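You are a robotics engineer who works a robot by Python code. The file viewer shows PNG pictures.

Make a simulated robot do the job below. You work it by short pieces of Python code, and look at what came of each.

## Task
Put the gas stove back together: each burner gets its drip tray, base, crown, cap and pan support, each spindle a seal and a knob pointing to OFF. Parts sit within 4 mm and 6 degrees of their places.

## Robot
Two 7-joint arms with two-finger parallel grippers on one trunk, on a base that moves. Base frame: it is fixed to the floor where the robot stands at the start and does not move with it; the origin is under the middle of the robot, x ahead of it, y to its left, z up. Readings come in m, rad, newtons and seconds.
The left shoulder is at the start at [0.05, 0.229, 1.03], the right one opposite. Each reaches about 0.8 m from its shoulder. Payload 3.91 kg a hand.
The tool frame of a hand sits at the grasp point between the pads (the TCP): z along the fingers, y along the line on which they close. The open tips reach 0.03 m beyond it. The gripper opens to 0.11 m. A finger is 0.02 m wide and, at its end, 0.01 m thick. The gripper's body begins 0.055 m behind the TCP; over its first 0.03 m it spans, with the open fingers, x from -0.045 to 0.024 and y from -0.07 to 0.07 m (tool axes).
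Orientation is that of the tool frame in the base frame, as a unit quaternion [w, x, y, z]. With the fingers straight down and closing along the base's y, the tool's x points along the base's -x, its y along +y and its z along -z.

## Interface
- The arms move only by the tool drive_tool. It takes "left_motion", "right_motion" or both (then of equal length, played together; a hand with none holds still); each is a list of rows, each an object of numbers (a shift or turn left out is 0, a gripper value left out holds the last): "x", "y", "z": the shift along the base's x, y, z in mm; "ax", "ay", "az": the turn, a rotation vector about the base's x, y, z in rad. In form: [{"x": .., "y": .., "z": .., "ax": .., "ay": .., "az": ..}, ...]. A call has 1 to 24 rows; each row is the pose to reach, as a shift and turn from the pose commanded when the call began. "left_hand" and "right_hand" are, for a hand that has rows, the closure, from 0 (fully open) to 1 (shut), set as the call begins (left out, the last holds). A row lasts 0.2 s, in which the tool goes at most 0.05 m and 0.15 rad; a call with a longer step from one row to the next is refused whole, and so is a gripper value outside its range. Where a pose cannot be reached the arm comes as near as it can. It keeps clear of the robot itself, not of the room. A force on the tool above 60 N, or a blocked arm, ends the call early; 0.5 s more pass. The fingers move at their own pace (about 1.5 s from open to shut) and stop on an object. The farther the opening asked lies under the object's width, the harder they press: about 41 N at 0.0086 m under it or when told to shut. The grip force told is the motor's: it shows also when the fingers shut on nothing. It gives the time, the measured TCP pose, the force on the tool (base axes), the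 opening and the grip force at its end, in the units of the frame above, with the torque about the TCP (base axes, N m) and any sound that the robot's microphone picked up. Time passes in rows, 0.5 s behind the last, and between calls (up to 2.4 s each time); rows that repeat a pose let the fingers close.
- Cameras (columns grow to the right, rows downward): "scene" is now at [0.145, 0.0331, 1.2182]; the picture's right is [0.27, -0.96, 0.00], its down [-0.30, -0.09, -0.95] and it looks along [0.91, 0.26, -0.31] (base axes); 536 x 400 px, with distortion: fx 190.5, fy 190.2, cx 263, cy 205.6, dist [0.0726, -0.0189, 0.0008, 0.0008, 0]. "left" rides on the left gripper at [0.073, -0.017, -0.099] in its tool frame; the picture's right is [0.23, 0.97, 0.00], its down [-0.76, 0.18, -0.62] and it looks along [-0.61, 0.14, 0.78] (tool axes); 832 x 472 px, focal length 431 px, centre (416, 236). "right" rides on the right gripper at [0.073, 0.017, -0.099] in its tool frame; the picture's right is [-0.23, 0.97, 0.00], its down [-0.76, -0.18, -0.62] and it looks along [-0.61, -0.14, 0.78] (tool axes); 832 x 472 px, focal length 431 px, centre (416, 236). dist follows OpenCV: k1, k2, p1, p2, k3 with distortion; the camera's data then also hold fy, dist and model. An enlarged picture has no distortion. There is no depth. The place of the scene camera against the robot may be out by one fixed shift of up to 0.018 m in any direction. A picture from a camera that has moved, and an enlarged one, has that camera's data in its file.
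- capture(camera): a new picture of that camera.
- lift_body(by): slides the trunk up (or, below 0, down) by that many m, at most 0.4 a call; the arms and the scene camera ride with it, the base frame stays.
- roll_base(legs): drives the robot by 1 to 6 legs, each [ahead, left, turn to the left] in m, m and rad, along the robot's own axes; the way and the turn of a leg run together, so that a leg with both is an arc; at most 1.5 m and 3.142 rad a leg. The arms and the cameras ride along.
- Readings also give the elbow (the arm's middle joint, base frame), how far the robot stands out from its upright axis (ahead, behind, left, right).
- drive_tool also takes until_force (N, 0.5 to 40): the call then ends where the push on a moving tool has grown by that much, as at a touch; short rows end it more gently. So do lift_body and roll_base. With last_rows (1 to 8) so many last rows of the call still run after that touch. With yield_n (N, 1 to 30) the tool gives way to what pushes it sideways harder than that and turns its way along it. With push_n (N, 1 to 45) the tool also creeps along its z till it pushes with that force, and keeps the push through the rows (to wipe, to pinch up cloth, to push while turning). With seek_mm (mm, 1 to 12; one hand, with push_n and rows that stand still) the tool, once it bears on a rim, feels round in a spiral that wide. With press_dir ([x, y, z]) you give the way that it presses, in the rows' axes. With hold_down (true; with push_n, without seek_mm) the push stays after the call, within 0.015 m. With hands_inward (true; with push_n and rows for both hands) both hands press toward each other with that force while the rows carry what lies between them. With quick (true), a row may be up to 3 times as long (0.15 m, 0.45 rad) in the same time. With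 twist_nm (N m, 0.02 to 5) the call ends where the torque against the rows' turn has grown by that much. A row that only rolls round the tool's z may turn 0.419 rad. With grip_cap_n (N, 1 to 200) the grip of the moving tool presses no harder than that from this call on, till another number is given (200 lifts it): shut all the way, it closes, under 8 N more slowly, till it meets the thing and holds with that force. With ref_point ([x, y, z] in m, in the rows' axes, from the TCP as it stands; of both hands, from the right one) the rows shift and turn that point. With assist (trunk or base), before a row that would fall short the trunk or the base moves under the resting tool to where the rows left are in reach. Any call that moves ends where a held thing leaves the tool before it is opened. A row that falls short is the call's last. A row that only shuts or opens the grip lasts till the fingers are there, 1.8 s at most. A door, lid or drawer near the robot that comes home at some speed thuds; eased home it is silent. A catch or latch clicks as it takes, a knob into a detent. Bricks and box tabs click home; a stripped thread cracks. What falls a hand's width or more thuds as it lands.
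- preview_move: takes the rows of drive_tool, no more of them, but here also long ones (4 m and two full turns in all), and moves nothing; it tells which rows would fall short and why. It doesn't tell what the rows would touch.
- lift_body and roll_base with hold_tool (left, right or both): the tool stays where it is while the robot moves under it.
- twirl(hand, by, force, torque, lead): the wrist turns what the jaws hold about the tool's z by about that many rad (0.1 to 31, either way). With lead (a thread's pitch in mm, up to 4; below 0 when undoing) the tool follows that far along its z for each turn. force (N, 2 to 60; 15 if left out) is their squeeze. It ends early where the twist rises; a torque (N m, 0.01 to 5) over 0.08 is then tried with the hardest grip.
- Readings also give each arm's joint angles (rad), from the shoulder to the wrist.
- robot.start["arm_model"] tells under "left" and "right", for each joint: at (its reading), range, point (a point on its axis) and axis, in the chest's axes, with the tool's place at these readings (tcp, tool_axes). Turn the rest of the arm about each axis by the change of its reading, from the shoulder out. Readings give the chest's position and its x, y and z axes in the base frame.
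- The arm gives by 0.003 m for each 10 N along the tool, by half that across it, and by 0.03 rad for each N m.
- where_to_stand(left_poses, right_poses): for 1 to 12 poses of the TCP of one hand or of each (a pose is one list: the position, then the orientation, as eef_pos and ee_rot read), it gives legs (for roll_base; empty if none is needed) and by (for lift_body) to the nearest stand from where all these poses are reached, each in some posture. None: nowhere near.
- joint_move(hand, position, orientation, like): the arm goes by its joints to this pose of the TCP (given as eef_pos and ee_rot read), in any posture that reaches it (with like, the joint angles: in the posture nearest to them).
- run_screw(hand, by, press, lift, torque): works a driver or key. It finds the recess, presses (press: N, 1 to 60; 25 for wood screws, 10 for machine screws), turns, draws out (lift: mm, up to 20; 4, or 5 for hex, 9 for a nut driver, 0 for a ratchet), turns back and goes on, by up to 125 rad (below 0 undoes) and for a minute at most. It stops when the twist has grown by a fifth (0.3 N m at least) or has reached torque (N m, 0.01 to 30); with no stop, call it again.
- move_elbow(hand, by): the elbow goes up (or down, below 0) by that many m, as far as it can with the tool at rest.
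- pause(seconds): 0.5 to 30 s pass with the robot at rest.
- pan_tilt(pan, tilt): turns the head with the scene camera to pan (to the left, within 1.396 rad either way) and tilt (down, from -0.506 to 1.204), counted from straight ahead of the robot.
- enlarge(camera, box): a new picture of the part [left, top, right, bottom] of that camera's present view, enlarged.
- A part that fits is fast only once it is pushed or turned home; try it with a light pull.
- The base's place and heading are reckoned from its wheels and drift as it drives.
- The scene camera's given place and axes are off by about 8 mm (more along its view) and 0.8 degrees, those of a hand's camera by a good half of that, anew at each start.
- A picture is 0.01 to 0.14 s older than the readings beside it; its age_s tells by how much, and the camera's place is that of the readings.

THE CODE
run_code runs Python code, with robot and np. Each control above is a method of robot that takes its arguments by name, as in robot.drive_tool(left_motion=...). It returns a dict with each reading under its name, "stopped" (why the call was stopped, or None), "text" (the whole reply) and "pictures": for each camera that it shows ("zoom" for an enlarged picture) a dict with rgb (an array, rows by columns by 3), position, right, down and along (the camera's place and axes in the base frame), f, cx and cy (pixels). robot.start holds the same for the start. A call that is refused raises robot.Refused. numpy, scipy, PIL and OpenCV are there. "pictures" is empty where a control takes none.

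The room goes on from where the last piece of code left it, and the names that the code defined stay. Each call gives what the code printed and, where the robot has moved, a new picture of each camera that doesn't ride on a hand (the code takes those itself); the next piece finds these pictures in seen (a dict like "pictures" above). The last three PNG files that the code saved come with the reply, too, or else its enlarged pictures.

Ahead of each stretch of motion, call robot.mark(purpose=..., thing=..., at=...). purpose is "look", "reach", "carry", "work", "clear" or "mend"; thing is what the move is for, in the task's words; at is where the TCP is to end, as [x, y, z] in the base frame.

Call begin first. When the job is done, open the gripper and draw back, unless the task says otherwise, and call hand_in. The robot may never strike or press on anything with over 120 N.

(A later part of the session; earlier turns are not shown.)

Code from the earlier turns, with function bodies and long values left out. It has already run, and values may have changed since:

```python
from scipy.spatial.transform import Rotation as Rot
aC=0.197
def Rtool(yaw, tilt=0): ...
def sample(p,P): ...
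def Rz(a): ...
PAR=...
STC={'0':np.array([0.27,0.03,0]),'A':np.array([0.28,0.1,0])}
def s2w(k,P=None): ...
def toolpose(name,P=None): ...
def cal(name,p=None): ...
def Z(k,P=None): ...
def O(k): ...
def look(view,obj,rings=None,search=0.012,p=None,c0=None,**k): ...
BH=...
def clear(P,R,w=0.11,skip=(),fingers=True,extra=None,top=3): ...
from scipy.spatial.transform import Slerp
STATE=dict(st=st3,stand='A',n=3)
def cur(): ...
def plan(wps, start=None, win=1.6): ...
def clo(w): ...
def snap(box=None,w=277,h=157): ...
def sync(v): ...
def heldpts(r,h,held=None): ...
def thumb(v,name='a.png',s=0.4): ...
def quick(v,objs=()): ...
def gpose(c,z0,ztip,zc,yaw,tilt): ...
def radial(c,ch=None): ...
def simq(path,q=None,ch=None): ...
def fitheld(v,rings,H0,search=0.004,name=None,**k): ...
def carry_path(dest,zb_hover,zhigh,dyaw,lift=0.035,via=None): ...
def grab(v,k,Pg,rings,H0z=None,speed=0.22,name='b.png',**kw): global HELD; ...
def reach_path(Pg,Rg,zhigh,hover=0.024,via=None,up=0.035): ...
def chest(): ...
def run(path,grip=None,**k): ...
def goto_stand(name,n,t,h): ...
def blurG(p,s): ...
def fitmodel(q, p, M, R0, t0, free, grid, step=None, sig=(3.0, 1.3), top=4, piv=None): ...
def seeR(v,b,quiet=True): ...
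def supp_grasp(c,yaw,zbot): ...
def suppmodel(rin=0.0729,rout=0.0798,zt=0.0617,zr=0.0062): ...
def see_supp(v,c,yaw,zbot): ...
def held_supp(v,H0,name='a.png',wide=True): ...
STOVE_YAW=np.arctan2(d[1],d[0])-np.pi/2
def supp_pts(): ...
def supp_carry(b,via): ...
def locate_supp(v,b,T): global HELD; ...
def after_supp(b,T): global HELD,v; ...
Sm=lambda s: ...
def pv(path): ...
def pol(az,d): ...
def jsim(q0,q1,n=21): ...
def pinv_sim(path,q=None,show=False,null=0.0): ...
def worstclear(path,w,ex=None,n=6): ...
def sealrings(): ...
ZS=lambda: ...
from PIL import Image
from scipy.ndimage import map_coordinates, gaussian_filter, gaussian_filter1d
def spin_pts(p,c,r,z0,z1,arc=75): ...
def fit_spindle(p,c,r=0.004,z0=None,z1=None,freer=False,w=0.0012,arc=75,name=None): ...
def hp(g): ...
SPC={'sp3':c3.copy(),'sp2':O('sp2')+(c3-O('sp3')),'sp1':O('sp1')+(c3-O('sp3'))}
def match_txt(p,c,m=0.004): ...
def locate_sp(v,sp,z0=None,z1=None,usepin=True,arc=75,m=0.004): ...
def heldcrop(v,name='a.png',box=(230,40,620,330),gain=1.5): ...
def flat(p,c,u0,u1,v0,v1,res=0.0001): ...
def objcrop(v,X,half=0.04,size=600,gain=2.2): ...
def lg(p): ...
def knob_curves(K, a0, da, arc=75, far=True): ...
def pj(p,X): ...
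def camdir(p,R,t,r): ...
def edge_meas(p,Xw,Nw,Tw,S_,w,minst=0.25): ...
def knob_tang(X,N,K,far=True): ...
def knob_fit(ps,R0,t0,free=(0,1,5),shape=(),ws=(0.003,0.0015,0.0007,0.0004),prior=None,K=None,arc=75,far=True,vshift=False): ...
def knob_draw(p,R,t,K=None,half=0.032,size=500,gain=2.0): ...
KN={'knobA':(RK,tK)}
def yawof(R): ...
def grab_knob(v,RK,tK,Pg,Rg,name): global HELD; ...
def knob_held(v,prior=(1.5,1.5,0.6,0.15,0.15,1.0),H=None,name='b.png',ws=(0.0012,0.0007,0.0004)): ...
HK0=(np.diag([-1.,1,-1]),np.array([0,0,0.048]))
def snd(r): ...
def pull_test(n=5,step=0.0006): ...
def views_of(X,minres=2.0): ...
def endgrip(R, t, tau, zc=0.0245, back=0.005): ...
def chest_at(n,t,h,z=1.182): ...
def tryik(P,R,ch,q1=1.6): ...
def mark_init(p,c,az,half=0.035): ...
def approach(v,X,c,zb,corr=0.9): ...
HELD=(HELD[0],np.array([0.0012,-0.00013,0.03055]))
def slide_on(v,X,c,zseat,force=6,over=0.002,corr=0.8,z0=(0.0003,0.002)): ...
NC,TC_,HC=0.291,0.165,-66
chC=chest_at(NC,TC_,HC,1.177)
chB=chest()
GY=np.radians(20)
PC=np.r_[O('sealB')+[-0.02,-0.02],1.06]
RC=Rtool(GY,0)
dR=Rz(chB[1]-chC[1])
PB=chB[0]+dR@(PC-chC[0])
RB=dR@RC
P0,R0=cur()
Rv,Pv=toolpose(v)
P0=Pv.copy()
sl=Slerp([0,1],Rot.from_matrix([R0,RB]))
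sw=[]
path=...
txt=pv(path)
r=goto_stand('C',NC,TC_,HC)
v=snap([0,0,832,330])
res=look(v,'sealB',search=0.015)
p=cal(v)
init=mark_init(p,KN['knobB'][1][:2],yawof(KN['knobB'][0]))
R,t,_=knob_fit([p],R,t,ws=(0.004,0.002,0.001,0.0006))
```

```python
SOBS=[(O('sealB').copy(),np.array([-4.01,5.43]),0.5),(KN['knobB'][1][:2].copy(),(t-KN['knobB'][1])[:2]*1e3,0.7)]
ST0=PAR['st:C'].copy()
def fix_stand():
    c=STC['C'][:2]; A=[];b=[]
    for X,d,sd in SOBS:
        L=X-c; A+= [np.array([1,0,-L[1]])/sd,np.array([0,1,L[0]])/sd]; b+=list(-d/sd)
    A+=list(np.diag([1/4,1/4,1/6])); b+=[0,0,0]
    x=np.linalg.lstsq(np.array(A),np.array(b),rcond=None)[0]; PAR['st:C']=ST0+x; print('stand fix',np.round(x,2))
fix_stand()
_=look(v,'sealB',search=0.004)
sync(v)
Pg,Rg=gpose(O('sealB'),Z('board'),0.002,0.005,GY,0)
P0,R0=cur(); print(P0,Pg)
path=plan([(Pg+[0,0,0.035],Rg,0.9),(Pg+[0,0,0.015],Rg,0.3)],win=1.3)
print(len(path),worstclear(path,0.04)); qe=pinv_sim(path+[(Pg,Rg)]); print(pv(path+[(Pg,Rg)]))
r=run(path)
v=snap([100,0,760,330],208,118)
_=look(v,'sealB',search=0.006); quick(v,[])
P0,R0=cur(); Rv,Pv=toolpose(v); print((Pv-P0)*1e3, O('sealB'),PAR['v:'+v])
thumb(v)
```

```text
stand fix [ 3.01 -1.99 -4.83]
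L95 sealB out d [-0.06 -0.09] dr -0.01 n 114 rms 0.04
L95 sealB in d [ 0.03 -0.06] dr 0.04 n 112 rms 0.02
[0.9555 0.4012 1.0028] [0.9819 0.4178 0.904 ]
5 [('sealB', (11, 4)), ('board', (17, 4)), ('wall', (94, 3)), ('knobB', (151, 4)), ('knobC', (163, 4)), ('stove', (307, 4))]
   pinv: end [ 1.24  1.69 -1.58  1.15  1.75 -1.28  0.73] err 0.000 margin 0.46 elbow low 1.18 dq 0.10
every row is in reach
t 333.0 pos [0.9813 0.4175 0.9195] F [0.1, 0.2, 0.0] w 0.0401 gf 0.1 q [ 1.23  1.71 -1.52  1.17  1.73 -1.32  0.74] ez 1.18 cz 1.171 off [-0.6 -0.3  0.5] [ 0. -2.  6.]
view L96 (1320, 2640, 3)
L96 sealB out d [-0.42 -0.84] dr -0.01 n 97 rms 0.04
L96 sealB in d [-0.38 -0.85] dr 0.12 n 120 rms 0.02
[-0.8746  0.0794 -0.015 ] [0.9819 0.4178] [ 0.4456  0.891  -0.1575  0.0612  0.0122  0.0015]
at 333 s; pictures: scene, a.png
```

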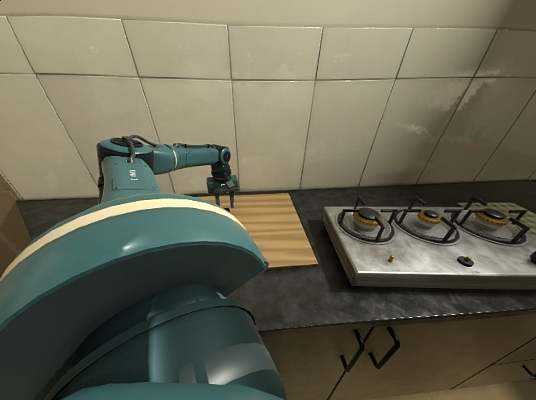

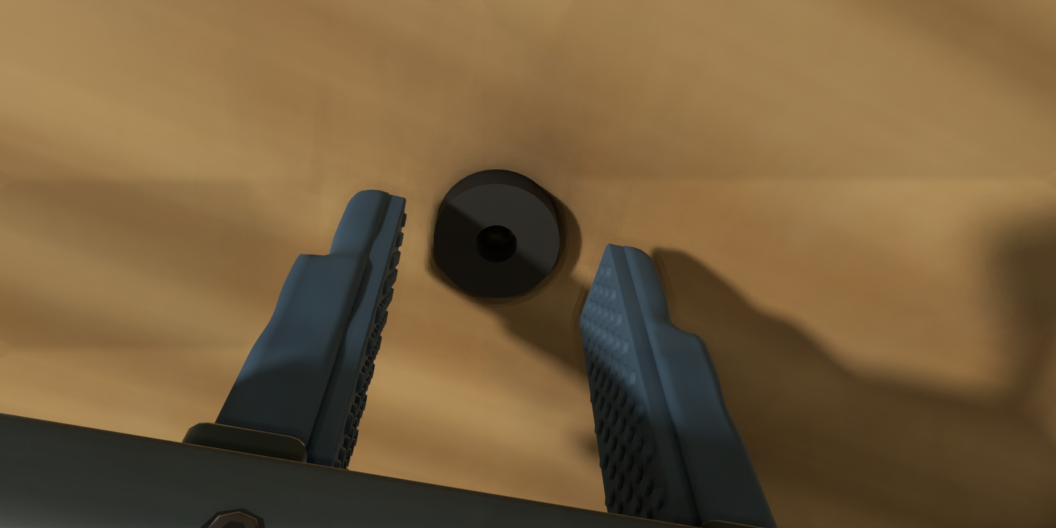

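```python
Pg,_=gpose(O('sealB'),Z('board'),0.0024,0.005,GY,0)
v=grab(v,'sealB',Pg,sealrings(),speed=0.16,grip_cap_n=32)
sync(v)
via=[(0.94,0.32,0.955,0.1),(0.82,0.13,1.0,0.55),(0.745,0.0,1.022,0.9)]
path,Pe,Re=carry_path(SPC['sp1'],Z('stove')+0.027,1.02,np.radians(-25),via=via)
exs=heldpts(0.014,0.008)
print(len(path),worstclear(path,0.027,exs)); qe=pinv_sim(path,show=True); simq(path); print(pv(path))
```

```text
t 334.2 pos [0.9817 0.419  0.9051] F [-0.2, 0.7, -0.3] w 0.0401 gf 0.1 q [ 1.21  1.69 -1.55  1.14  1.76 -1.28  0.73] ez 1.18 cz 1.171 off [-0.2  1.2  0.7] [-1. -2.  1.]
t 335.1 pos [0.9817 0.4192 0.9051] F [-0.3, -0.8, 0.1] w 0.0259 gf 31.7 q [ 1.21  1.69 -1.55  1.14  1.76 -1.28  0.72] ez 1.18 cz 1.171 off [-0.2  1.3  0.6] [-1.  0. -7.]
view L97 (1200, 1920, 3)
in hand: shift [-0.23 -0.13  0.3 ] tilt deg [-0.05  0.17] inliers  134/149(-0.04) 150/150(0.13) 135/150(0.01) | at [ 1.49 -0.17 33.14]
20 [('board', (9, 0)), ('sp1', (11, 19)), ('stove', (27, 19)), ('b1', (33, 14)), ('b2', (89, 19)), ('wall', (94, 0))]
0 [0.98 0.42 0.91] [ 1.22  1.7  -1.53  1.15  1.74 -1.31  0.72] [0.7  0.51 1.18]
2 [0.97 0.39 0.94] [ 1.26  1.72 -1.45  1.28  1.67 -1.4   0.83] [0.7  0.51 1.18]
4 [0.94 0.31 0.96] [ 1.28  1.69 -1.39  1.51  1.61 -1.46  1.06] [0.71 0.51 1.18]
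6 [0.89 0.25 0.97] [ 1.3   1.62 -1.34  1.69  1.58 -1.53  1.24] [0.72 0.49 1.17]
8 [0.85 0.18 0.99] [ 1.34  1.49 -1.3   1.81  1.56 -1.61  1.42] [0.74 0.46 1.17]
10 [0.81 0.11 1.  ] [ 1.39  1.3  -1.28  1.85  1.55 -1.69  1.56] [0.76 0.4  1.16]
12 [0.77 0.04 1.02] [ 1.43  1.07 -1.28  1.8   1.54 -1.75  1.66] [0.77 0.33 1.15]
14 [ 0.75 -0.04  1.02] [ 1.47  0.82 -1.3   1.59  1.5  -1.76  1.63] [0.77 0.25 1.15]
16 [ 0.73 -0.08  1.01] [ 1.47  0.68 -1.33  1.46  1.47 -1.74  1.63] [0.76 0.21 1.15]
18 [ 0.73 -0.09  1.  ] [ 1.45  0.67 -1.33  1.46  1.45 -1.72  1.63] [0.76 0.21 1.14]
   pinv: end [ 1.45  0.67 -1.34  1.46  1.45 -1.72  1.62] err 0.000 margin 0.24 elbow low 1.14 dq 0.14
model: end q [ 1.55  0.68 -1.5   1.46  1.55 -1.63  1.63] margin 0.27 q4 1.15..1.85 elbow low 1.16 end 1.17 err 0.000 ('wall', 95)
every row is in reach
at 335 s; pictures: scene, b.png
```

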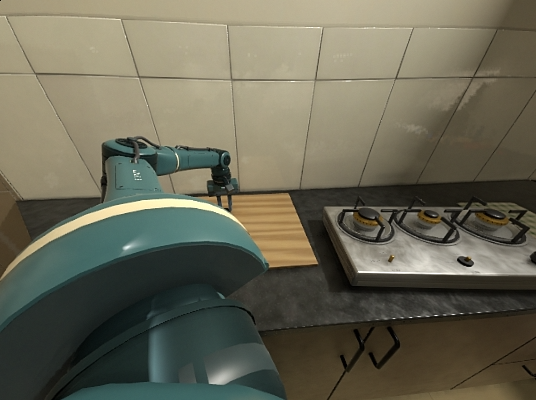

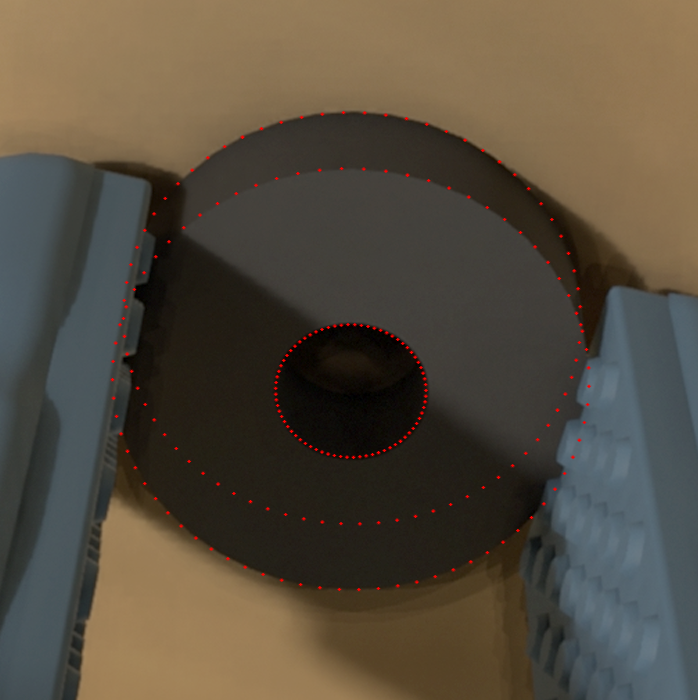

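```python
robot.mark(purpose='carry',thing='seal',at=[float(SPC['sp1'][0]),float(SPC['sp1'][1]),0.968])
r=run(path)
v=snap([200,0,680,330],160,91)
HELD=fitheld(v,sealrings(),HELD,search=0.001,name='b.png',tilt_sd=0.003,z_sd=0.0005)
X=locate_sp(v,'sp1',z1=Z('stove')+0.005,m=0.006)
P0,R0=cur(); Rv,Pv=toolpose(v); print((Pv-P0)*1e3,PAR['v:'+v])
heldcrop(v)
```

```text
t 339.3 pos [ 0.7334 -0.0862  0.9941] F [0.2, -0.6, 0.2] w 0.0259 gf 32.5 q [ 1.47  0.68 -1.37  1.47  1.48 -1.7   1.63] ez 1.15 cz 1.169 off [-0.1  0.3 -1.1] [-6.  2.  6.]
view L98 (1711, 2491, 3)
in hand: shift [ 0.1   0.14 -0.39] tilt deg [-0.01  0.02] inliers  128/149(-0.04) 37/41(-0.06) 147/150(0.01) | at [ 1.35 -0.07 33.52]
prints 4 camera shift [-0.4  -0.25 -0.2   1.66] res 0.02
spindle [732.23 -86.65] r 3.90 n 10/78 (arc 10) rms 0.038
  pin - print, mm [ 0.04 -0.14]
part - pin, mm [-0.1  -0.37] bottom above stove 25.5 tilt mrad [2.  4.2]
[-0.1442 -0.4278 -0.7374] [-0.3963 -0.247  -0.2072  0.      0.      0.    ]
at 339 s; pictures: scene, b.png, a.png
```

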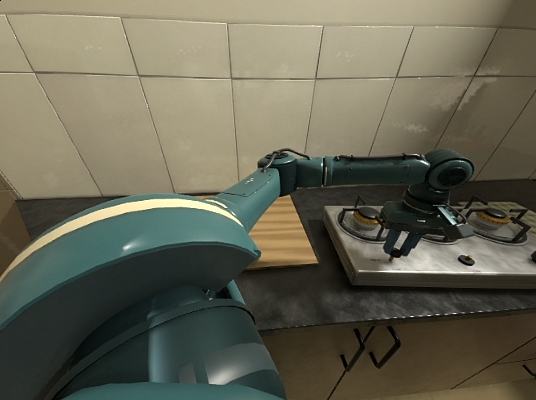

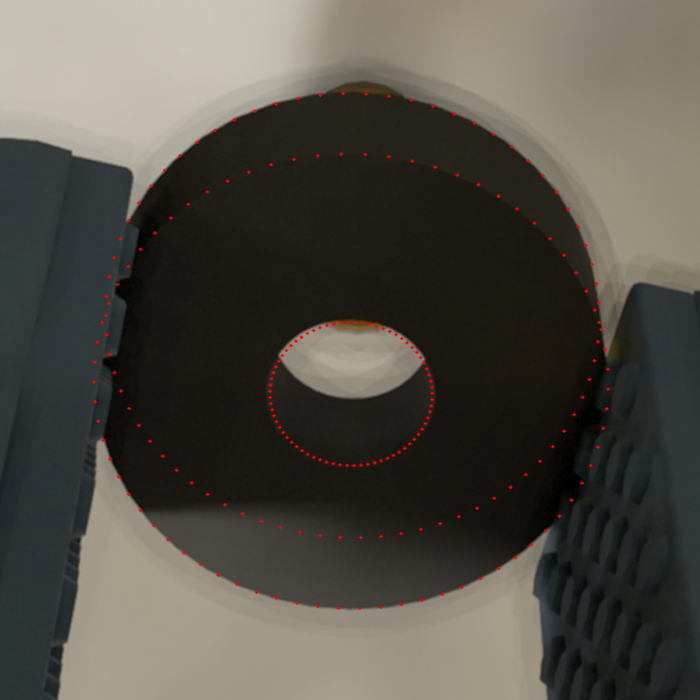

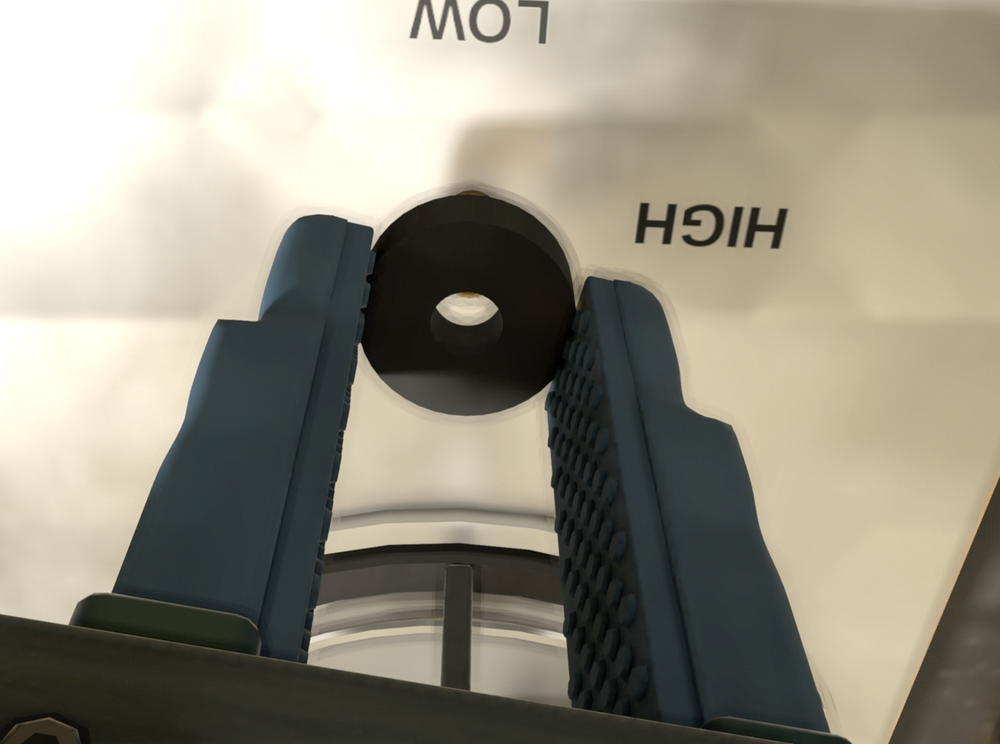

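```python
robot.mark(purpose='work',thing='seal',at=[float(SPC['sp1'][0]),float(SPC['sp1'][1]),0.969])
r=slide_on(v,X,SPC['sp1'],Z('stove')+0.0008,corr=0.5,force=7,z0=(0.003,0.006,0.009)); print(snd(r))
v=snap([200,0,680,330],160,91)
Hn=fitheld(v,sealrings(),HELD,search=0.001,name='b.png',tilt_sd=0.01,z_sd=0.0005)
X=locate_sp(v,'sp1',usepin=False)
if X[2]-Z('stove')>0.015 and np.linalg.norm(X[:2]-SPC['sp1'])<0.002 and np.linalg.norm(Hn[1]-HELD[1])<0.0006:
    r=slide_on(v,X,SPC['sp1'],Z('stove')+0.0008,corr=0.9,force=8,z0=(0.0,0.0012,0.0035)); print(snd(r))
    v=snap([200,0,680,330],160,91)
    Hn=fitheld(v,sealrings(),HELD,search=0.001,name='b.png',tilt_sd=0.01,z_sd=0.0005)
    X=locate_sp(v,'sp1',usepin=False)
heldcrop(v)
```

```text
t 341.2 pos [ 0.7338 -0.0858  0.9693] F [0.6, 0.6, 1.1] w 0.0259 gf 32.4 q [ 1.43  0.68 -1.38  1.47  1.44 -1.65  1.63] ez 1.13 cz 1.169 off [0.4 0.8 1.9] [-2. -2.  1.]
[]
view L99 (1711, 2491, 3)
in hand: shift [-0.15 -0.38  0.26] tilt deg [-0.22  0.23] inliers  132/150(-0.02) 104/121(0.00) 141/150(0.03) | at [ 1.51 -0.09 33.26]
prints 4 camera shift [-1.59  0.04  0.03  1.44] res 0.02
part - pin, mm [-0.9   0.05] bottom above stove 0.5 tilt mrad [1.5 6.7]
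at 341 s; pictures: scene, b.png, a.png
```

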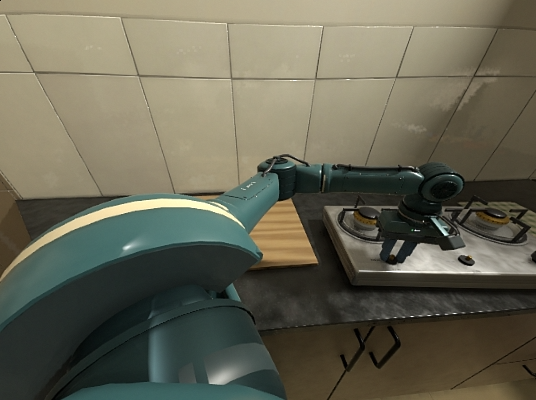

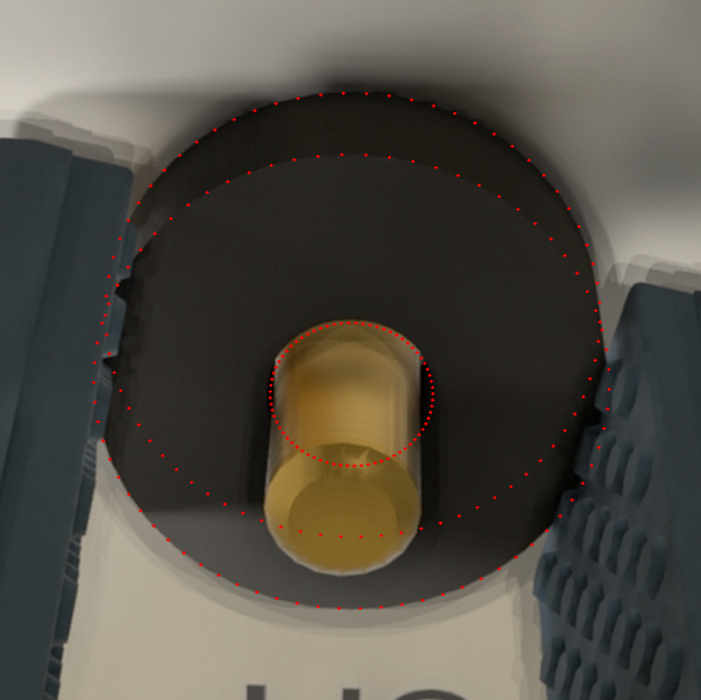

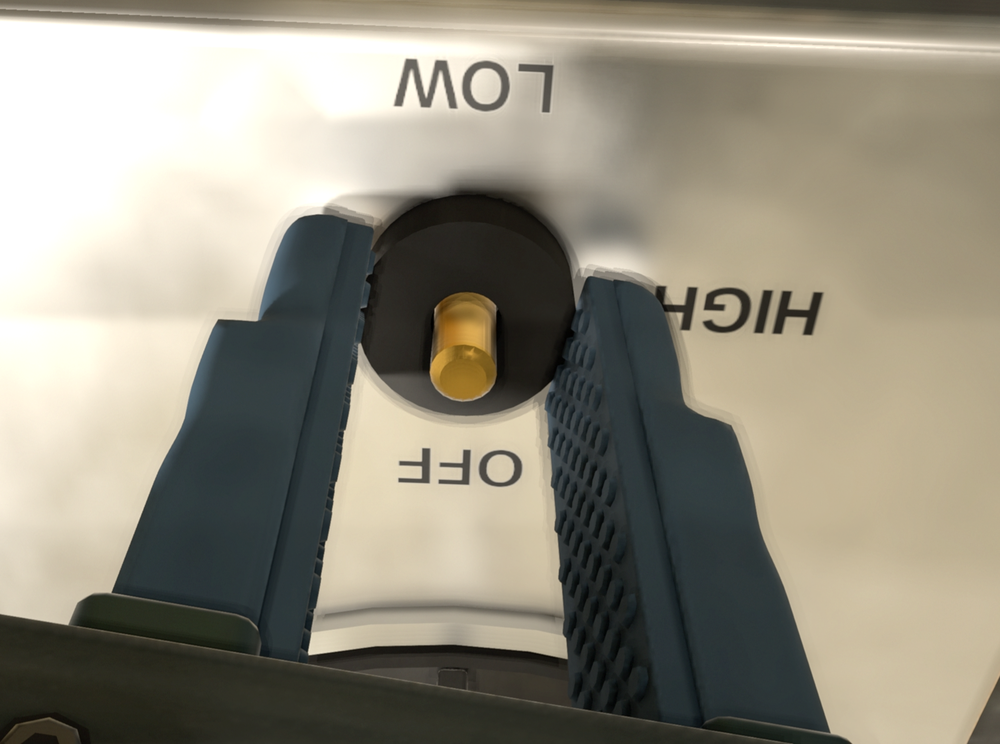

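```python
BH['sp1']=[(0.004,0.021),(0.014,0.008)]
RK,tK=KN['knobB']; print(radial(tK[:2]),radial(KN['knobC'][1][:2]),radial(SPC['sp2']))
GY=yawof(RK); Rg=Rtool(GY,0); Pg=np.r_[tK[:2],Z('board')+0.0478]
P0,R0=cur(); Rv,Pv=toolpose(v); print((Pv-P0)*1e3)
STATE['pose']=(0.5*(P0+Pv),R0)
path=reach_path(Pg,Rg,1.02,hover=0.019,via=[(0.745,0.0,1.022,0.1),(0.83,0.20,1.0,0.42),(0.925,0.50,0.975,0.88)],up=0.035)
path[0]=(Pv+[0,0,0.0003],R0)
print(len(path),worstclear(path,0.036)); qe=pinv_sim(path+[(Pg,Rg)],show=True); simq(path); print(pv(path+[(Pg,Rg)]))
thumb(v)
```

```text
(np.float64(0.5951240959715867), np.float64(0.5953412980333339)) (np.float64(0.5617715155289115), np.float64(0.6592308875554618)) (np.float64(-1.1100164403769863), np.float64(0.6471292190035346))
[-0.9147  0.2377  1.5441]
24 [('sp1', (4, 0)), ('stove', (4, 0)), ('knobB', (7, 23)), ('knobC', (19, 23)), ('b1', (31, 0)), ('board', (37, 23))]
0 [ 0.73 -0.09  0.97] [ 1.43  0.68 -1.38  1.47  1.45 -1.65  1.63] [0.76 0.21 1.14]
2 [ 0.73 -0.08  1.  ] [ 1.47  0.7  -1.36  1.49  1.48 -1.71  1.66] [0.76 0.22 1.15]
4 [0.75 0.   1.02] [ 1.47  0.96 -1.31  1.75  1.54 -1.75  1.86] [0.77 0.3  1.15]
6 [0.78 0.08 1.01] [ 1.43  1.23 -1.29  1.89  1.57 -1.72  2.  ] [0.77 0.38 1.16]
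8 [0.82 0.17 1.  ] [ 1.39  1.49 -1.29  1.93  1.59 -1.66  2.06] [0.74 0.46 1.17]
10 [0.85 0.25 1.  ] [ 1.35  1.72 -1.32  1.9   1.61 -1.59  2.09] [0.7  0.51 1.18]
12 [0.87 0.34 0.99] [ 1.33  1.9  -1.38  1.81  1.64 -1.52  2.09] [0.66 0.55 1.19]
14 [0.9  0.42 0.98] [ 1.33  1.99 -1.44  1.62  1.67 -1.48  2.08] [0.64 0.57 1.2 ]
16 [0.93 0.5  0.97] [ 1.33  2.01 -1.5   1.36  1.7  -1.45  2.05] [0.63 0.57 1.2 ]
18 [0.94 0.57 0.97] [ 1.34  1.98 -1.56  1.1   1.74 -1.44  1.94] [0.64 0.57 1.19]
20 [0.95 0.63 0.96] [ 1.38  1.87 -1.64  0.73  1.8  -1.45  1.77] [0.67 0.55 1.18]
22 [0.96 0.65 0.94] [ 1.44  1.81 -1.79  0.57  1.88 -1.41  1.69] [0.68 0.53 1.17]
24 [0.96 0.65 0.92] [ 1.5   1.78 -1.94  0.54  1.96 -1.36  1.67] [0.69 0.53 1.16]
   pinv: end [ 1.5   1.78 -1.94  0.54  1.96 -1.36  1.67] err 0.000 margin 0.25 elbow low 1.14 dq 0.21
model: end q [ 1.51  1.81 -1.81  0.57  1.83 -1.43  1.7 ] margin 0.30 q4 0.57..1.93 elbow low 1.14 end 1.17 err 0.000 ('wall', 75)
every row is in reach
at 341 s; pictures: scene, a.png
```

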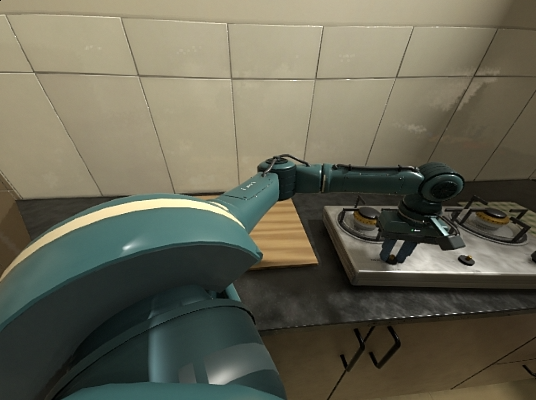

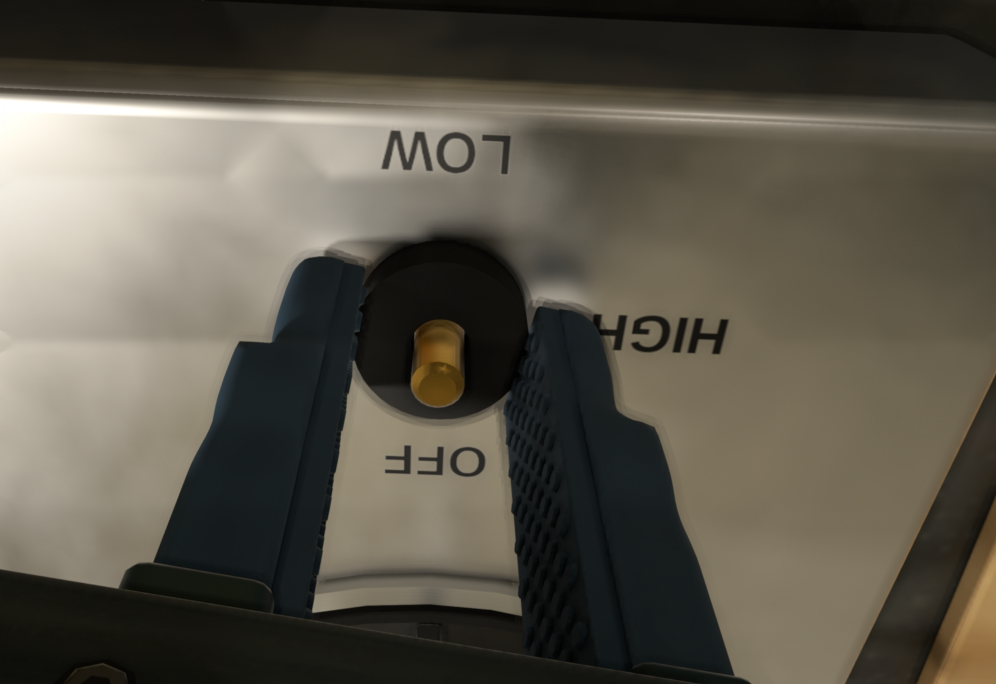

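```python
print(worstclear(path+[(Pg,Rg)],0.036,n=9))
robot.mark(purpose='reach',thing='knob',at=[float(x) for x in Pg])
r=run(path,grip=clo(0.036))
v=snap([100,0,760,330],208,118)
RK2,tK2,_=knob_fit([cal(v)],RK,tK,free=(0,1,2,5),prior=[3,3,1,1,1,3])
P0,R0=cur(); Rv,Pv=toolpose(v); print((Pv-P0)*1e3,(tK2-tK)*1e3,np.degrees(yawof(RK2)))
knob_draw(cal(v),RK2,tK2,size=800,half=0.06).save('a.png')
```

```text
[('knobB', (-2, 24)), ('sp1', (4, 0)), ('stove', (4, 0)), ('board', (18, 24)), ('knobC', (18, 24)), ('b1', (31, 0)), ('wall', (56, 21)), ('b2', (78, 0)), ('sp2', (126, 0))]
t 346.3 pos [0.96   0.646  0.9393] F [-0.4, -0.1, 0.1] w 0.0358 gf 0.0 q [ 1.43  1.78 -1.83  0.52  1.94 -1.4   1.66] ez 1.17 cz 1.171 off [ 2.6 -0.   0.5] [ 2.  3. -2.]
view L100 (1320, 2640, 3)
knob fit: shift [-0.47 -0.85  1.06] turn [ 0.    0.   -0.49] inliers 101/150 med 0.035
[ 1.5708 -0.4822  0.3533] [ 0.9672 -0.0611  1.0637] 114.74983927691322
at 346 s; pictures: scene, a.png
```

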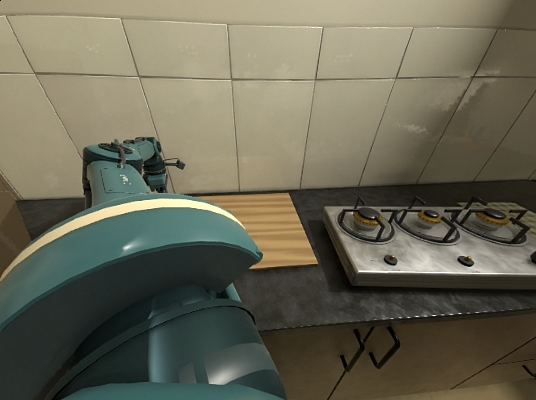

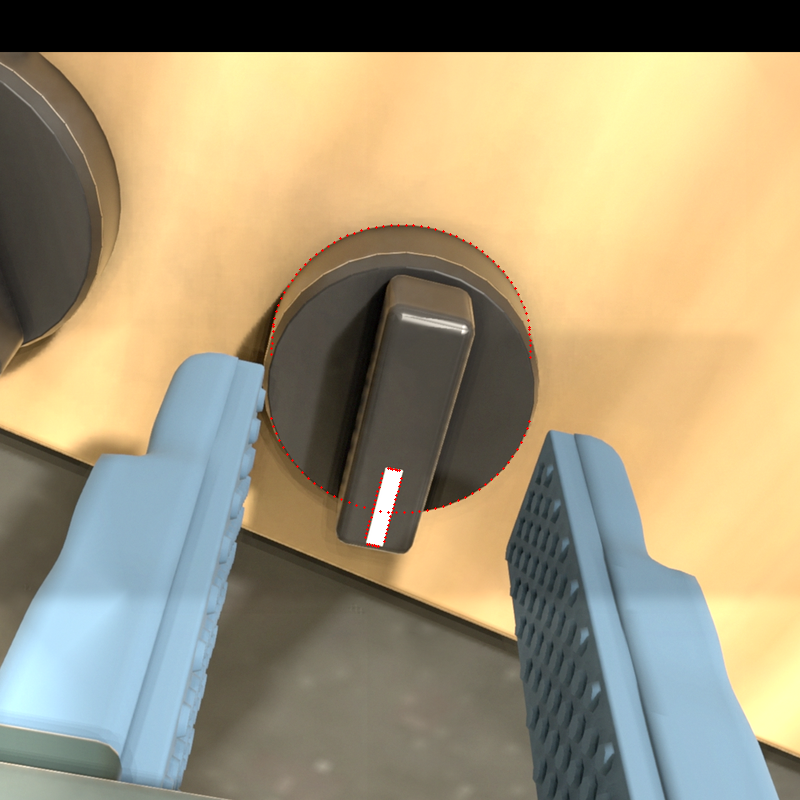

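```python
STATE['pose']=(P0+0.6*(Pv-P0),R0)
GY=yawof(RK2); Rg=Rtool(GY,0); Pg=tK2+[0,0,0.0475]
v=grab_knob(v,RK2,tK2,Pg,Rg,'knobB')
Hn=knob_held(v,H=HK0,prior=(1.5,1.5,1.0,0.1,0.1,1.0),name=None,ws=(0.002,0.001,0.0006,0.0004)); HELD=(HK0[0],Hn[1])
sync(v); P0,R0=cur()
dy=STOVE_YAW-yawof(R0@HELD[0]); print(np.degrees(dy))
via=[(0.925,0.52,0.975,0.12),(0.83,0.20,1.02,0.6),(0.745,0.0,1.037,0.92)]
path,Pe,Re=carry_path(SPC['sp1'],Z('stove')+0.027,1.037,dy,via=via)
exk=heldpts(0.021,0.029)
print(len(path),worstclear(path,0.012,exk)); qe=pinv_sim(path); simq(path); print(pv(path))
```

```text
t 347.8 pos [0.959  0.646  0.9198] F [1.2, 0.5, -0.8] w 0.0358 gf 0.1 q [ 1.48  1.76 -1.99  0.5   2.02 -1.35  1.64] ez 1.17 cz 1.171 off [ 0.6  0.1 -0.8] [ 2.  6. -2.]
t 348.6 pos [0.9591 0.646  0.9198] F [-0.5, 0.0, 0.3] w 0.0105 gf 40.6 q [ 1.48  1.76 -1.99  0.5   2.02 -1.36  1.64] ez 1.17 cz 1.171 off [ 0.7  0.  -0.7] [ 1.  6. -2.]
view L101 (1416, 2342, 3)
knob fit: shift [ 0.45 -0.09 -2.13] turn [-0.59  0.51 -0.34] inliers 80/150 med 0.027
held [-0.65 -0.23 48.06] 
 [[-1.    -0.004 -0.012]
 [-0.004  1.     0.014]
 [ 0.012  0.014 -1.   ]]
knob fit: shift [ 0.66 -0.17  0.02] turn [0.01 0.49 0.09] inliers 78/150 med 0.024
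held [-0.66 -0.17 47.98] axis [   -9.    -0. -1000.] yaw 0.09
-108.3676734656576
25 [('board', (7, 0)), ('sp1', (18, 23)), ('knobC', (25, 0)), ('stove', (27, 24)), ('b1', (31, 19)), ('wall', (55, 0))]
   pinv: end [ 1.42  0.66 -1.25  1.47  1.43 -1.78  1.83] err 0.000 margin 0.17 elbow low 1.14 dq 0.24
model: end q [ 1.55  0.68 -1.45  1.47  1.55 -1.67  1.84] margin 0.19 q4 0.53..1.92 elbow low 1.15 end 1.17 err 0.000 ('wall', 73)
every row is in reach
at 349 s; pictures: scene, a.png
```

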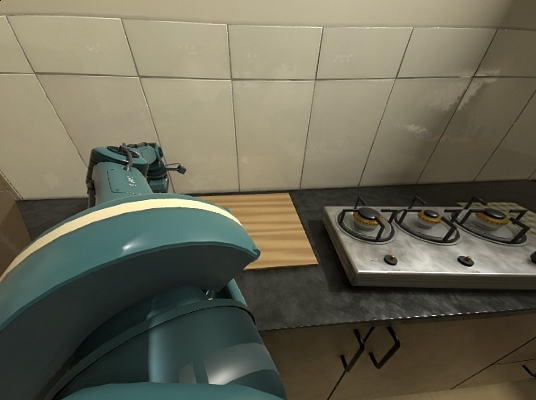

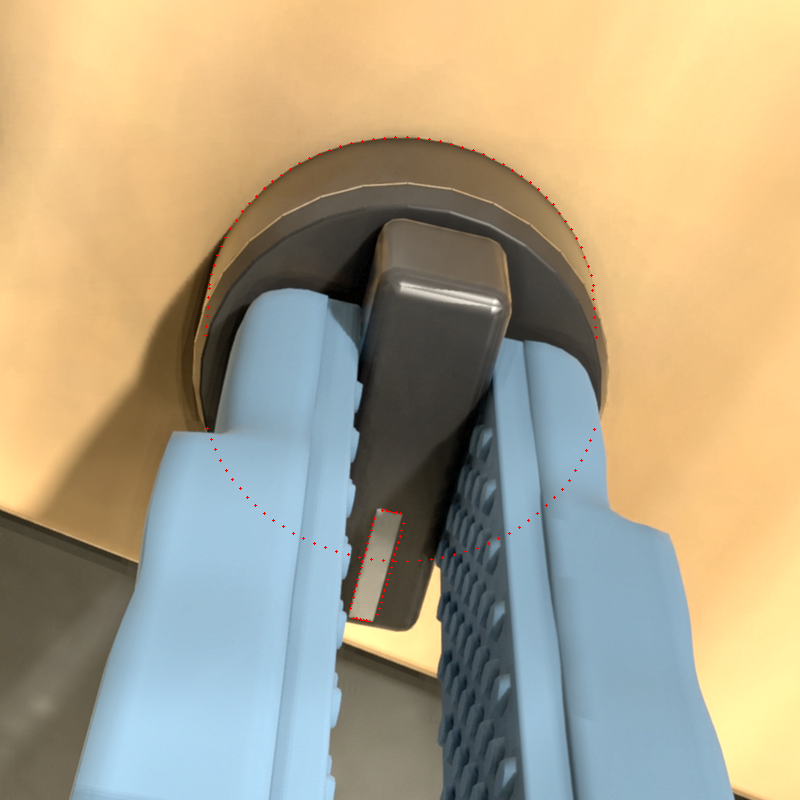

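```python
robot.mark(purpose='carry',thing='knob',at=[float(SPC['sp1'][0]),float(SPC['sp1'][1]),0.991])
if len(path)==25:
    cand=path[:-2]+path[-1:]
    path=cand
r=run(path)
v=snap([200,0,680,330],160,91)
Hn=knob_held(v,prior=(1.5,1.5,0.6,0.1,0.1,1.0)); HELD=(HELD[0],Hn[1])
X=locate_sp(v,'sp1',usepin=False)
Rv,Pv=toolpose(v); print('mark az',np.degrees(yawof(Rv@Hn[0])),(Pv-cur()[0])*1e3)
heldcrop(v)
```

```text
t 353.7 pos [ 0.7304 -0.0864  1.012 ] F [0.3, 0.7, 0.5] w 0.0105 gf 41.3 q [ 1.46  0.67 -1.3   1.47  1.47 -1.76  1.83] ez 1.15 cz 1.169 off [-1.1 -0.   2. ] [-2.  6. -2.]
view L102 (1711, 2491, 3)
knob fit: shift [-0.1  0.1  0.1] turn [-0.04 -0.    0.5 ] inliers 73/150 med 0.028
held [-0.55 -0.07 47.88] axis [    0.     1. -1000.] yaw 0.5
prints 4 camera shift [-0.94  0.29  0.15  1.77] res 0.02
part - pin, mm [-2.28  0.4 ] bottom above stove 28.7 tilt mrad [8.2 2. ]
mark az 6.599708601201364 [-1.6618  0.4116  1.3778]
at 354 s; pictures: scene, b.png, a.png
```

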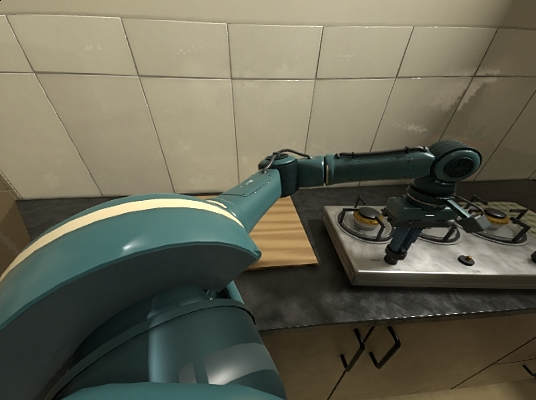

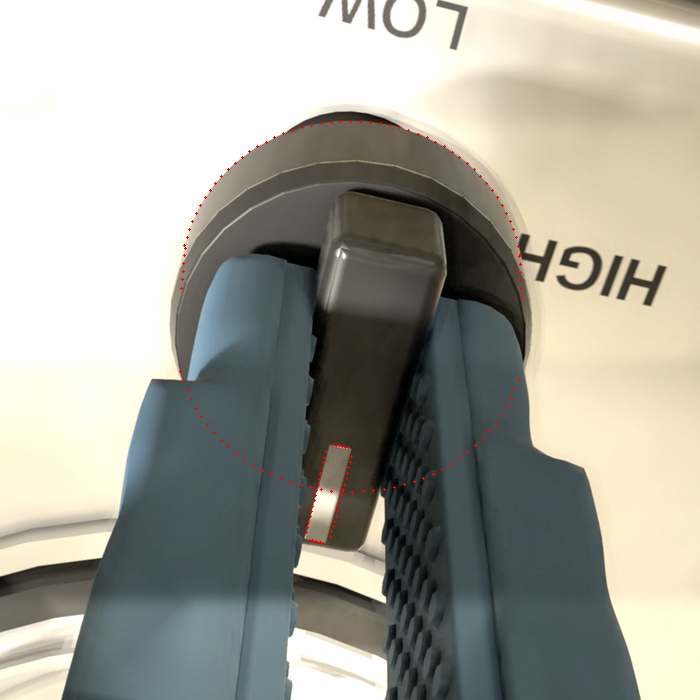

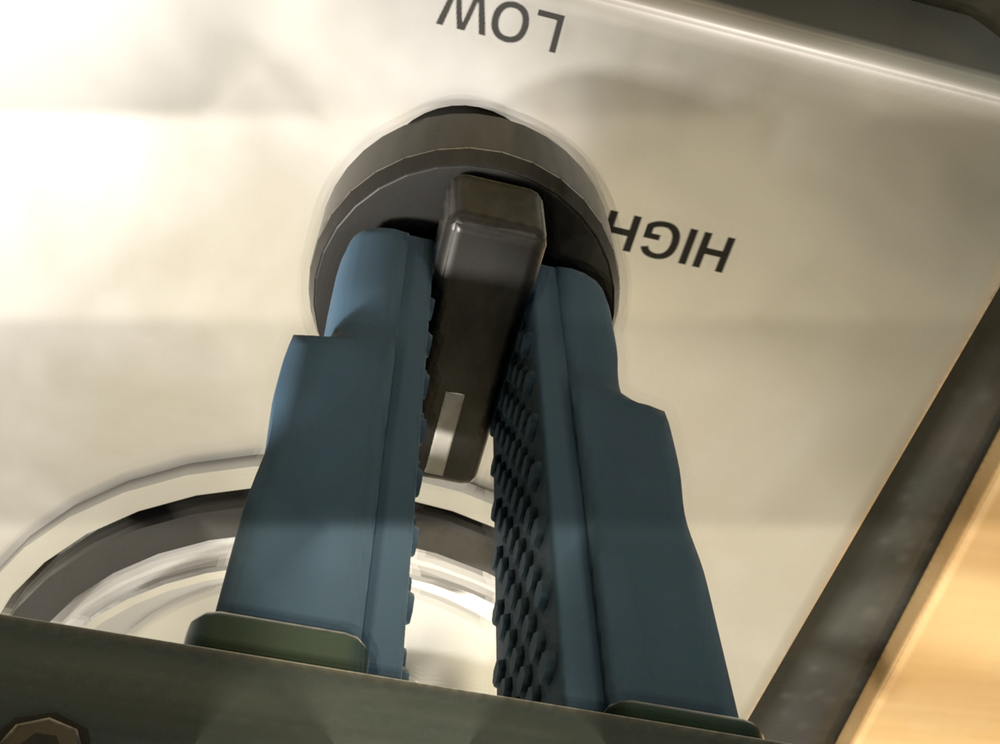

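```python
robot.mark(purpose='work',thing='knob',at=[float(SPC['sp1'][0]),float(SPC['sp1'][1]),0.991])
r=slide_on(v,X,SPC['sp1'],Z('stove')+0.0088,corr=0.7,force=6,over=0.003,z0=(0.003,0.006,0.009)); print(snd(r))
v=snap([200,0,680,330],160,91)
Hn=knob_held(v,prior=(1.5,1.5,0.6,0.1,0.1,1.0),name=None)
X=locate_sp(v,'sp1',usepin=False)
Rv,Pv=toolpose(v); print('mark az',np.degrees(yawof(Rv@Hn[0])))
heldcrop(v)
```

```text
t 355.7 pos [ 0.7323 -0.0872  0.9915] F [-1.4, 2.4, 0.7] w 0.0105 gf 41.2 q [ 1.42  0.67 -1.31  1.47  1.44 -1.73  1.83] ez 1.14 cz 1.169 off [ 1.  -0.9  2.8] [  2. -10.   3.]
   >> heard: snap
   >> stopped in row 6 (left hand): the force on the tool changed by as much as was asked; the commanded pose now lies on the row's line, as far along as the tool got
['heard: snap']
view L103 (1711, 2491, 3)
knob fit: shift [-0.01  0.05  0.03] turn [-0.03 -0.02  0.34] inliers 80/150 med 0.027
held [-0.55 -0.03 47.85] axis [    0.     1. -1000.] yaw 0.34
prints 4 camera shift [-1.26  0.78  0.16  0.21] res 0.02
part - pin, mm [-0.1 -0. ] bottom above stove 8.9 tilt mrad [-0.9 -0.8]
mark az 6.584231998713787
at 356 s; pictures: scene, a.png
```

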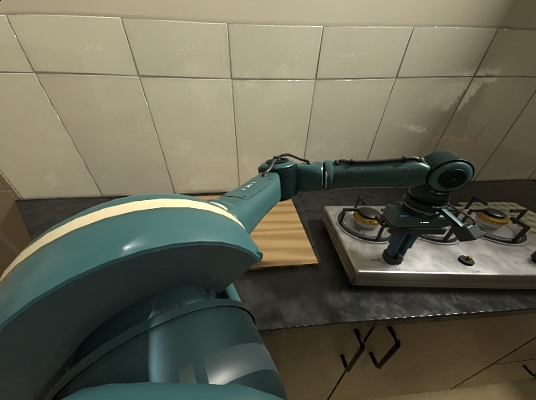

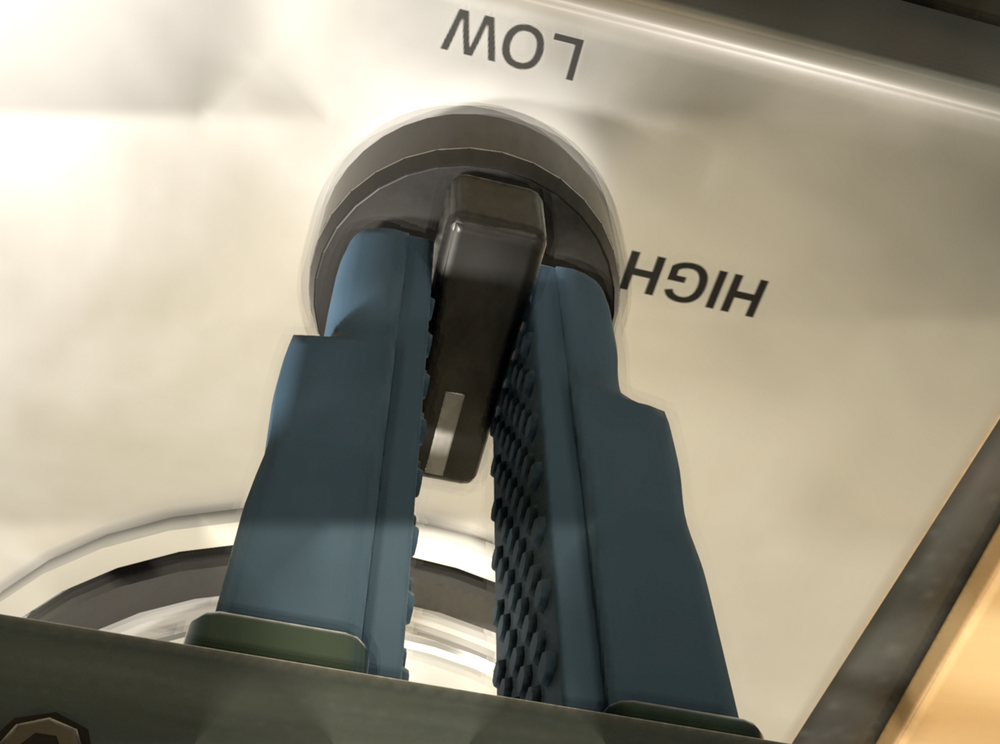

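```python
r=pull_test()
v=snap([200,0,680,330],160,91)
Hn=knob_held(v,prior=(1.5,1.5,0.6,0.1,0.1,1.0),name=None)
X=locate_sp(v,'sp1',usepin=False)
BH['sp1']=[(0.021,0.038)]
P0,R0=cur(); Rv,Pv=toolpose(v); print((Pv-P0)*1e3)
STATE['pose']=(Pv+[0,0,0.0005],R0)
RK,tK=KN['knobC']; TAU=22
Pg,Rg=endgrip(RK,tK,TAU)
path=reach_path(Pg,Rg,1.03,hover=0.020,via=[(0.75,0.01,1.03,0.1),(0.84,0.22,1.005,0.45),(0.965,0.53,0.975,0.9)],up=0.035)
print(len(path),worstclear(path+[(Pg,Rg)],0.054,n=8)); qe=pinv_sim(path+[(Pg,Rg)]); simq(path); print(pv(path+[(Pg,Rg)]))
P2_,R2_=endgrip(Rz(STOVE_YAW),np.r_[SPC['sp2'],Z('stove')+0.008],TAU); print(tryik(P2_,R2_,chest()), clear(P2_,R2_,0.054,top=5))
heldcrop(v)
```

```text
t 356.8 pos [ 0.7323 -0.0872  0.9915] F [-1.0, 1.0, -0.2] w 0.0105 gf 40.9 q [ 1.42  0.67 -1.31  1.47  1.44 -1.73  1.83] ez 1.14 cz 1.169 off [ 0.  0. -3.] [0. 0. 0.]
   >> stopped in row 3 (left hand): the force on the tool changed by as much as was asked; the commanded pose now lies on the row's line, as far along as the tool got
[] [-1.0, 1.0, -0.2]
view L104 (1711, 2491, 3)
knob fit: shift [ 0.02  0.02 -0.03] turn [-0.04 -0.    0.44] inliers 77/150 med 0.022
held [-0.57 -0.05 47.91] axis [    0.     1. -1000.] yaw 0.44
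prints 4 camera shift [-1.25  0.76  0.14  0.26] res 0.01
part - pin, mm [-0.11  0.01] bottom above stove 8.9 tilt mrad [-0.6 -1.2]
[-0.8359  0.6098  0.3244]
24 [('sp1', (6, 0)), ('knobC', (7, 24)), ('wall', (13, 21)), ('board', (16, 24)), ('stove', (27, 0)), ('b1', (33, 4)), ('b2', (85, 0)), ('sp2', (132, 0))]
   pinv: end [ 1.43  1.78 -1.91  0.7   1.71 -0.99  0.71] err 0.000 margin 0.19 elbow low 1.14 dq 0.19
model: end q [ 1.56  1.82 -1.83  0.72  1.53 -1.09  0.72] margin 0.25 q4 0.72..1.98 elbow low 1.14 end 1.16 err 0.000 ('wall', 74)
every row is in reach
(array([ 1.5556,  0.3026, -1.5445,  0.8478,  1.5336, -1.1937,  0.0319]), np.float64(8.09865750303887e-07)) [('b2', 15), ('sp2', 21), ('sp2', 24), ('stove', 24), ('sp1', 54)]
at 357 s; pictures: scene, a.png
```

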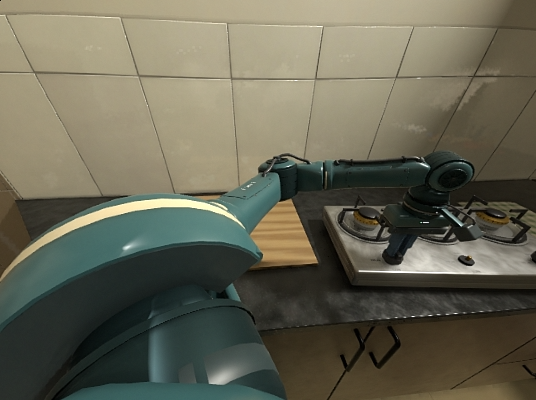

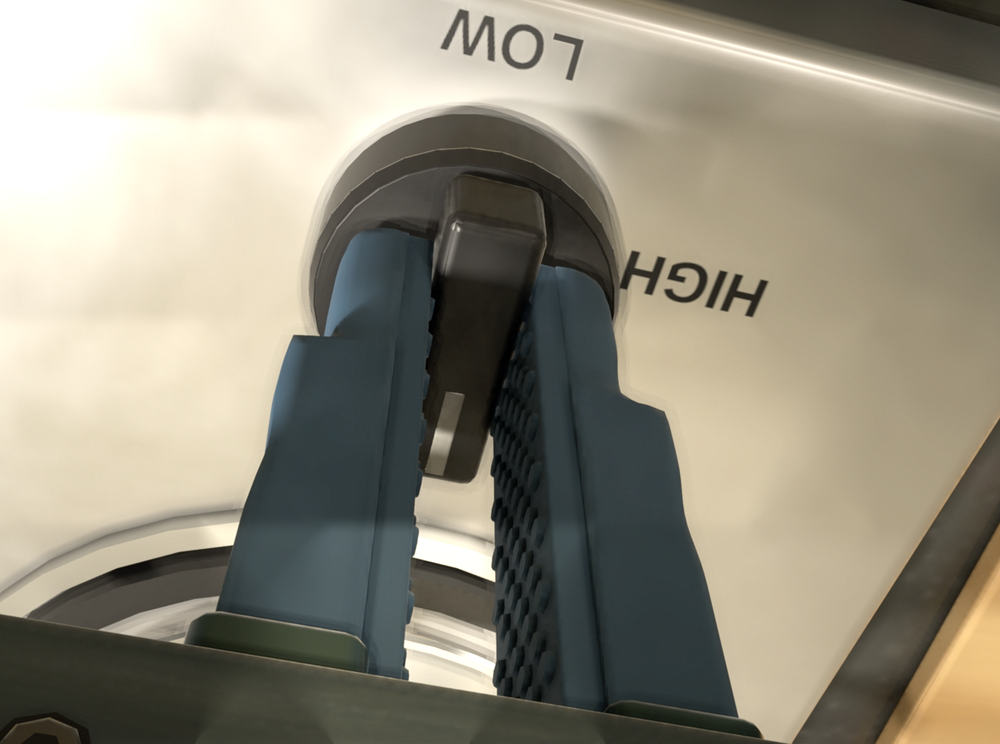

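```python
def wall_view(name,t0,t1,zc,res=0.0005):
    p=cal(name); T,N=np.meshgrid(np.arange(t0,t1,res),np.arange(1.15,1.25,res))
    X=np.stack([N*np.cos(aC)-T*np.sin(aC),N*np.sin(aC)+T*np.cos(aC),np.full(N.shape,zc)],-1)
    im=np.asarray(sample(p,X),float).reshape(*N.shape,3); cam=np.array(p['position'])
    return im,cam@[np.cos(aC),np.sin(aC),0],cam[2]
out=[];rowsim=[]
for name,t0,t1 in (('L95',-0.05,0.10),('L22',0.40,0.55),('L23',0.40,0.55),('L39',0.36,0.42),('L42',0.36,0.42),('L70',-0.2,-0.05),('L100',0.5,0.6)):
    im,cn,cz=wall_view(name,t0,t1,0.852)
    g=im.mean(2); ok=(g>1).all(0)
    if ok.sum()<10: print(name,'not seen'); continue
    prof=np.median(np.log(g[:,ok]+5),1); k=np.argmax(gaussian_filter1d(prof,1.5,order=1)); n=1.15+k*0.0005
    print(name,'apparent n %.4f cam n %.3f z %.3f slope %.2f'%(n,cn,cz,(n-cn)/(cz-0.852)),ok.sum()); out.append((n,(n-cn)/(cz-0.852)))
    rowsim.append(np.pad(im,((0,0),(0,310-im.shape[1]),(0,0))))
Image.fromarray(np.uint8(np.clip(np.hstack(rowsim)*1.5,0,255))).save('a.png')
```

```text
L95 apparent n 1.2325 cam n 0.950 z 1.101 slope 1.13 221
L22 apparent n 1.2375 cam n 1.027 z 0.982 slope 1.62 301
L23 apparent n 1.2400 cam n 1.025 z 0.969 slope 1.84 301
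L39 not seen
L42 not seen
L70 apparent n 1.2315 cam n 0.958 z 1.161 slope 0.89 301
L100 not seen
at 357 s; pictures: a.png
```

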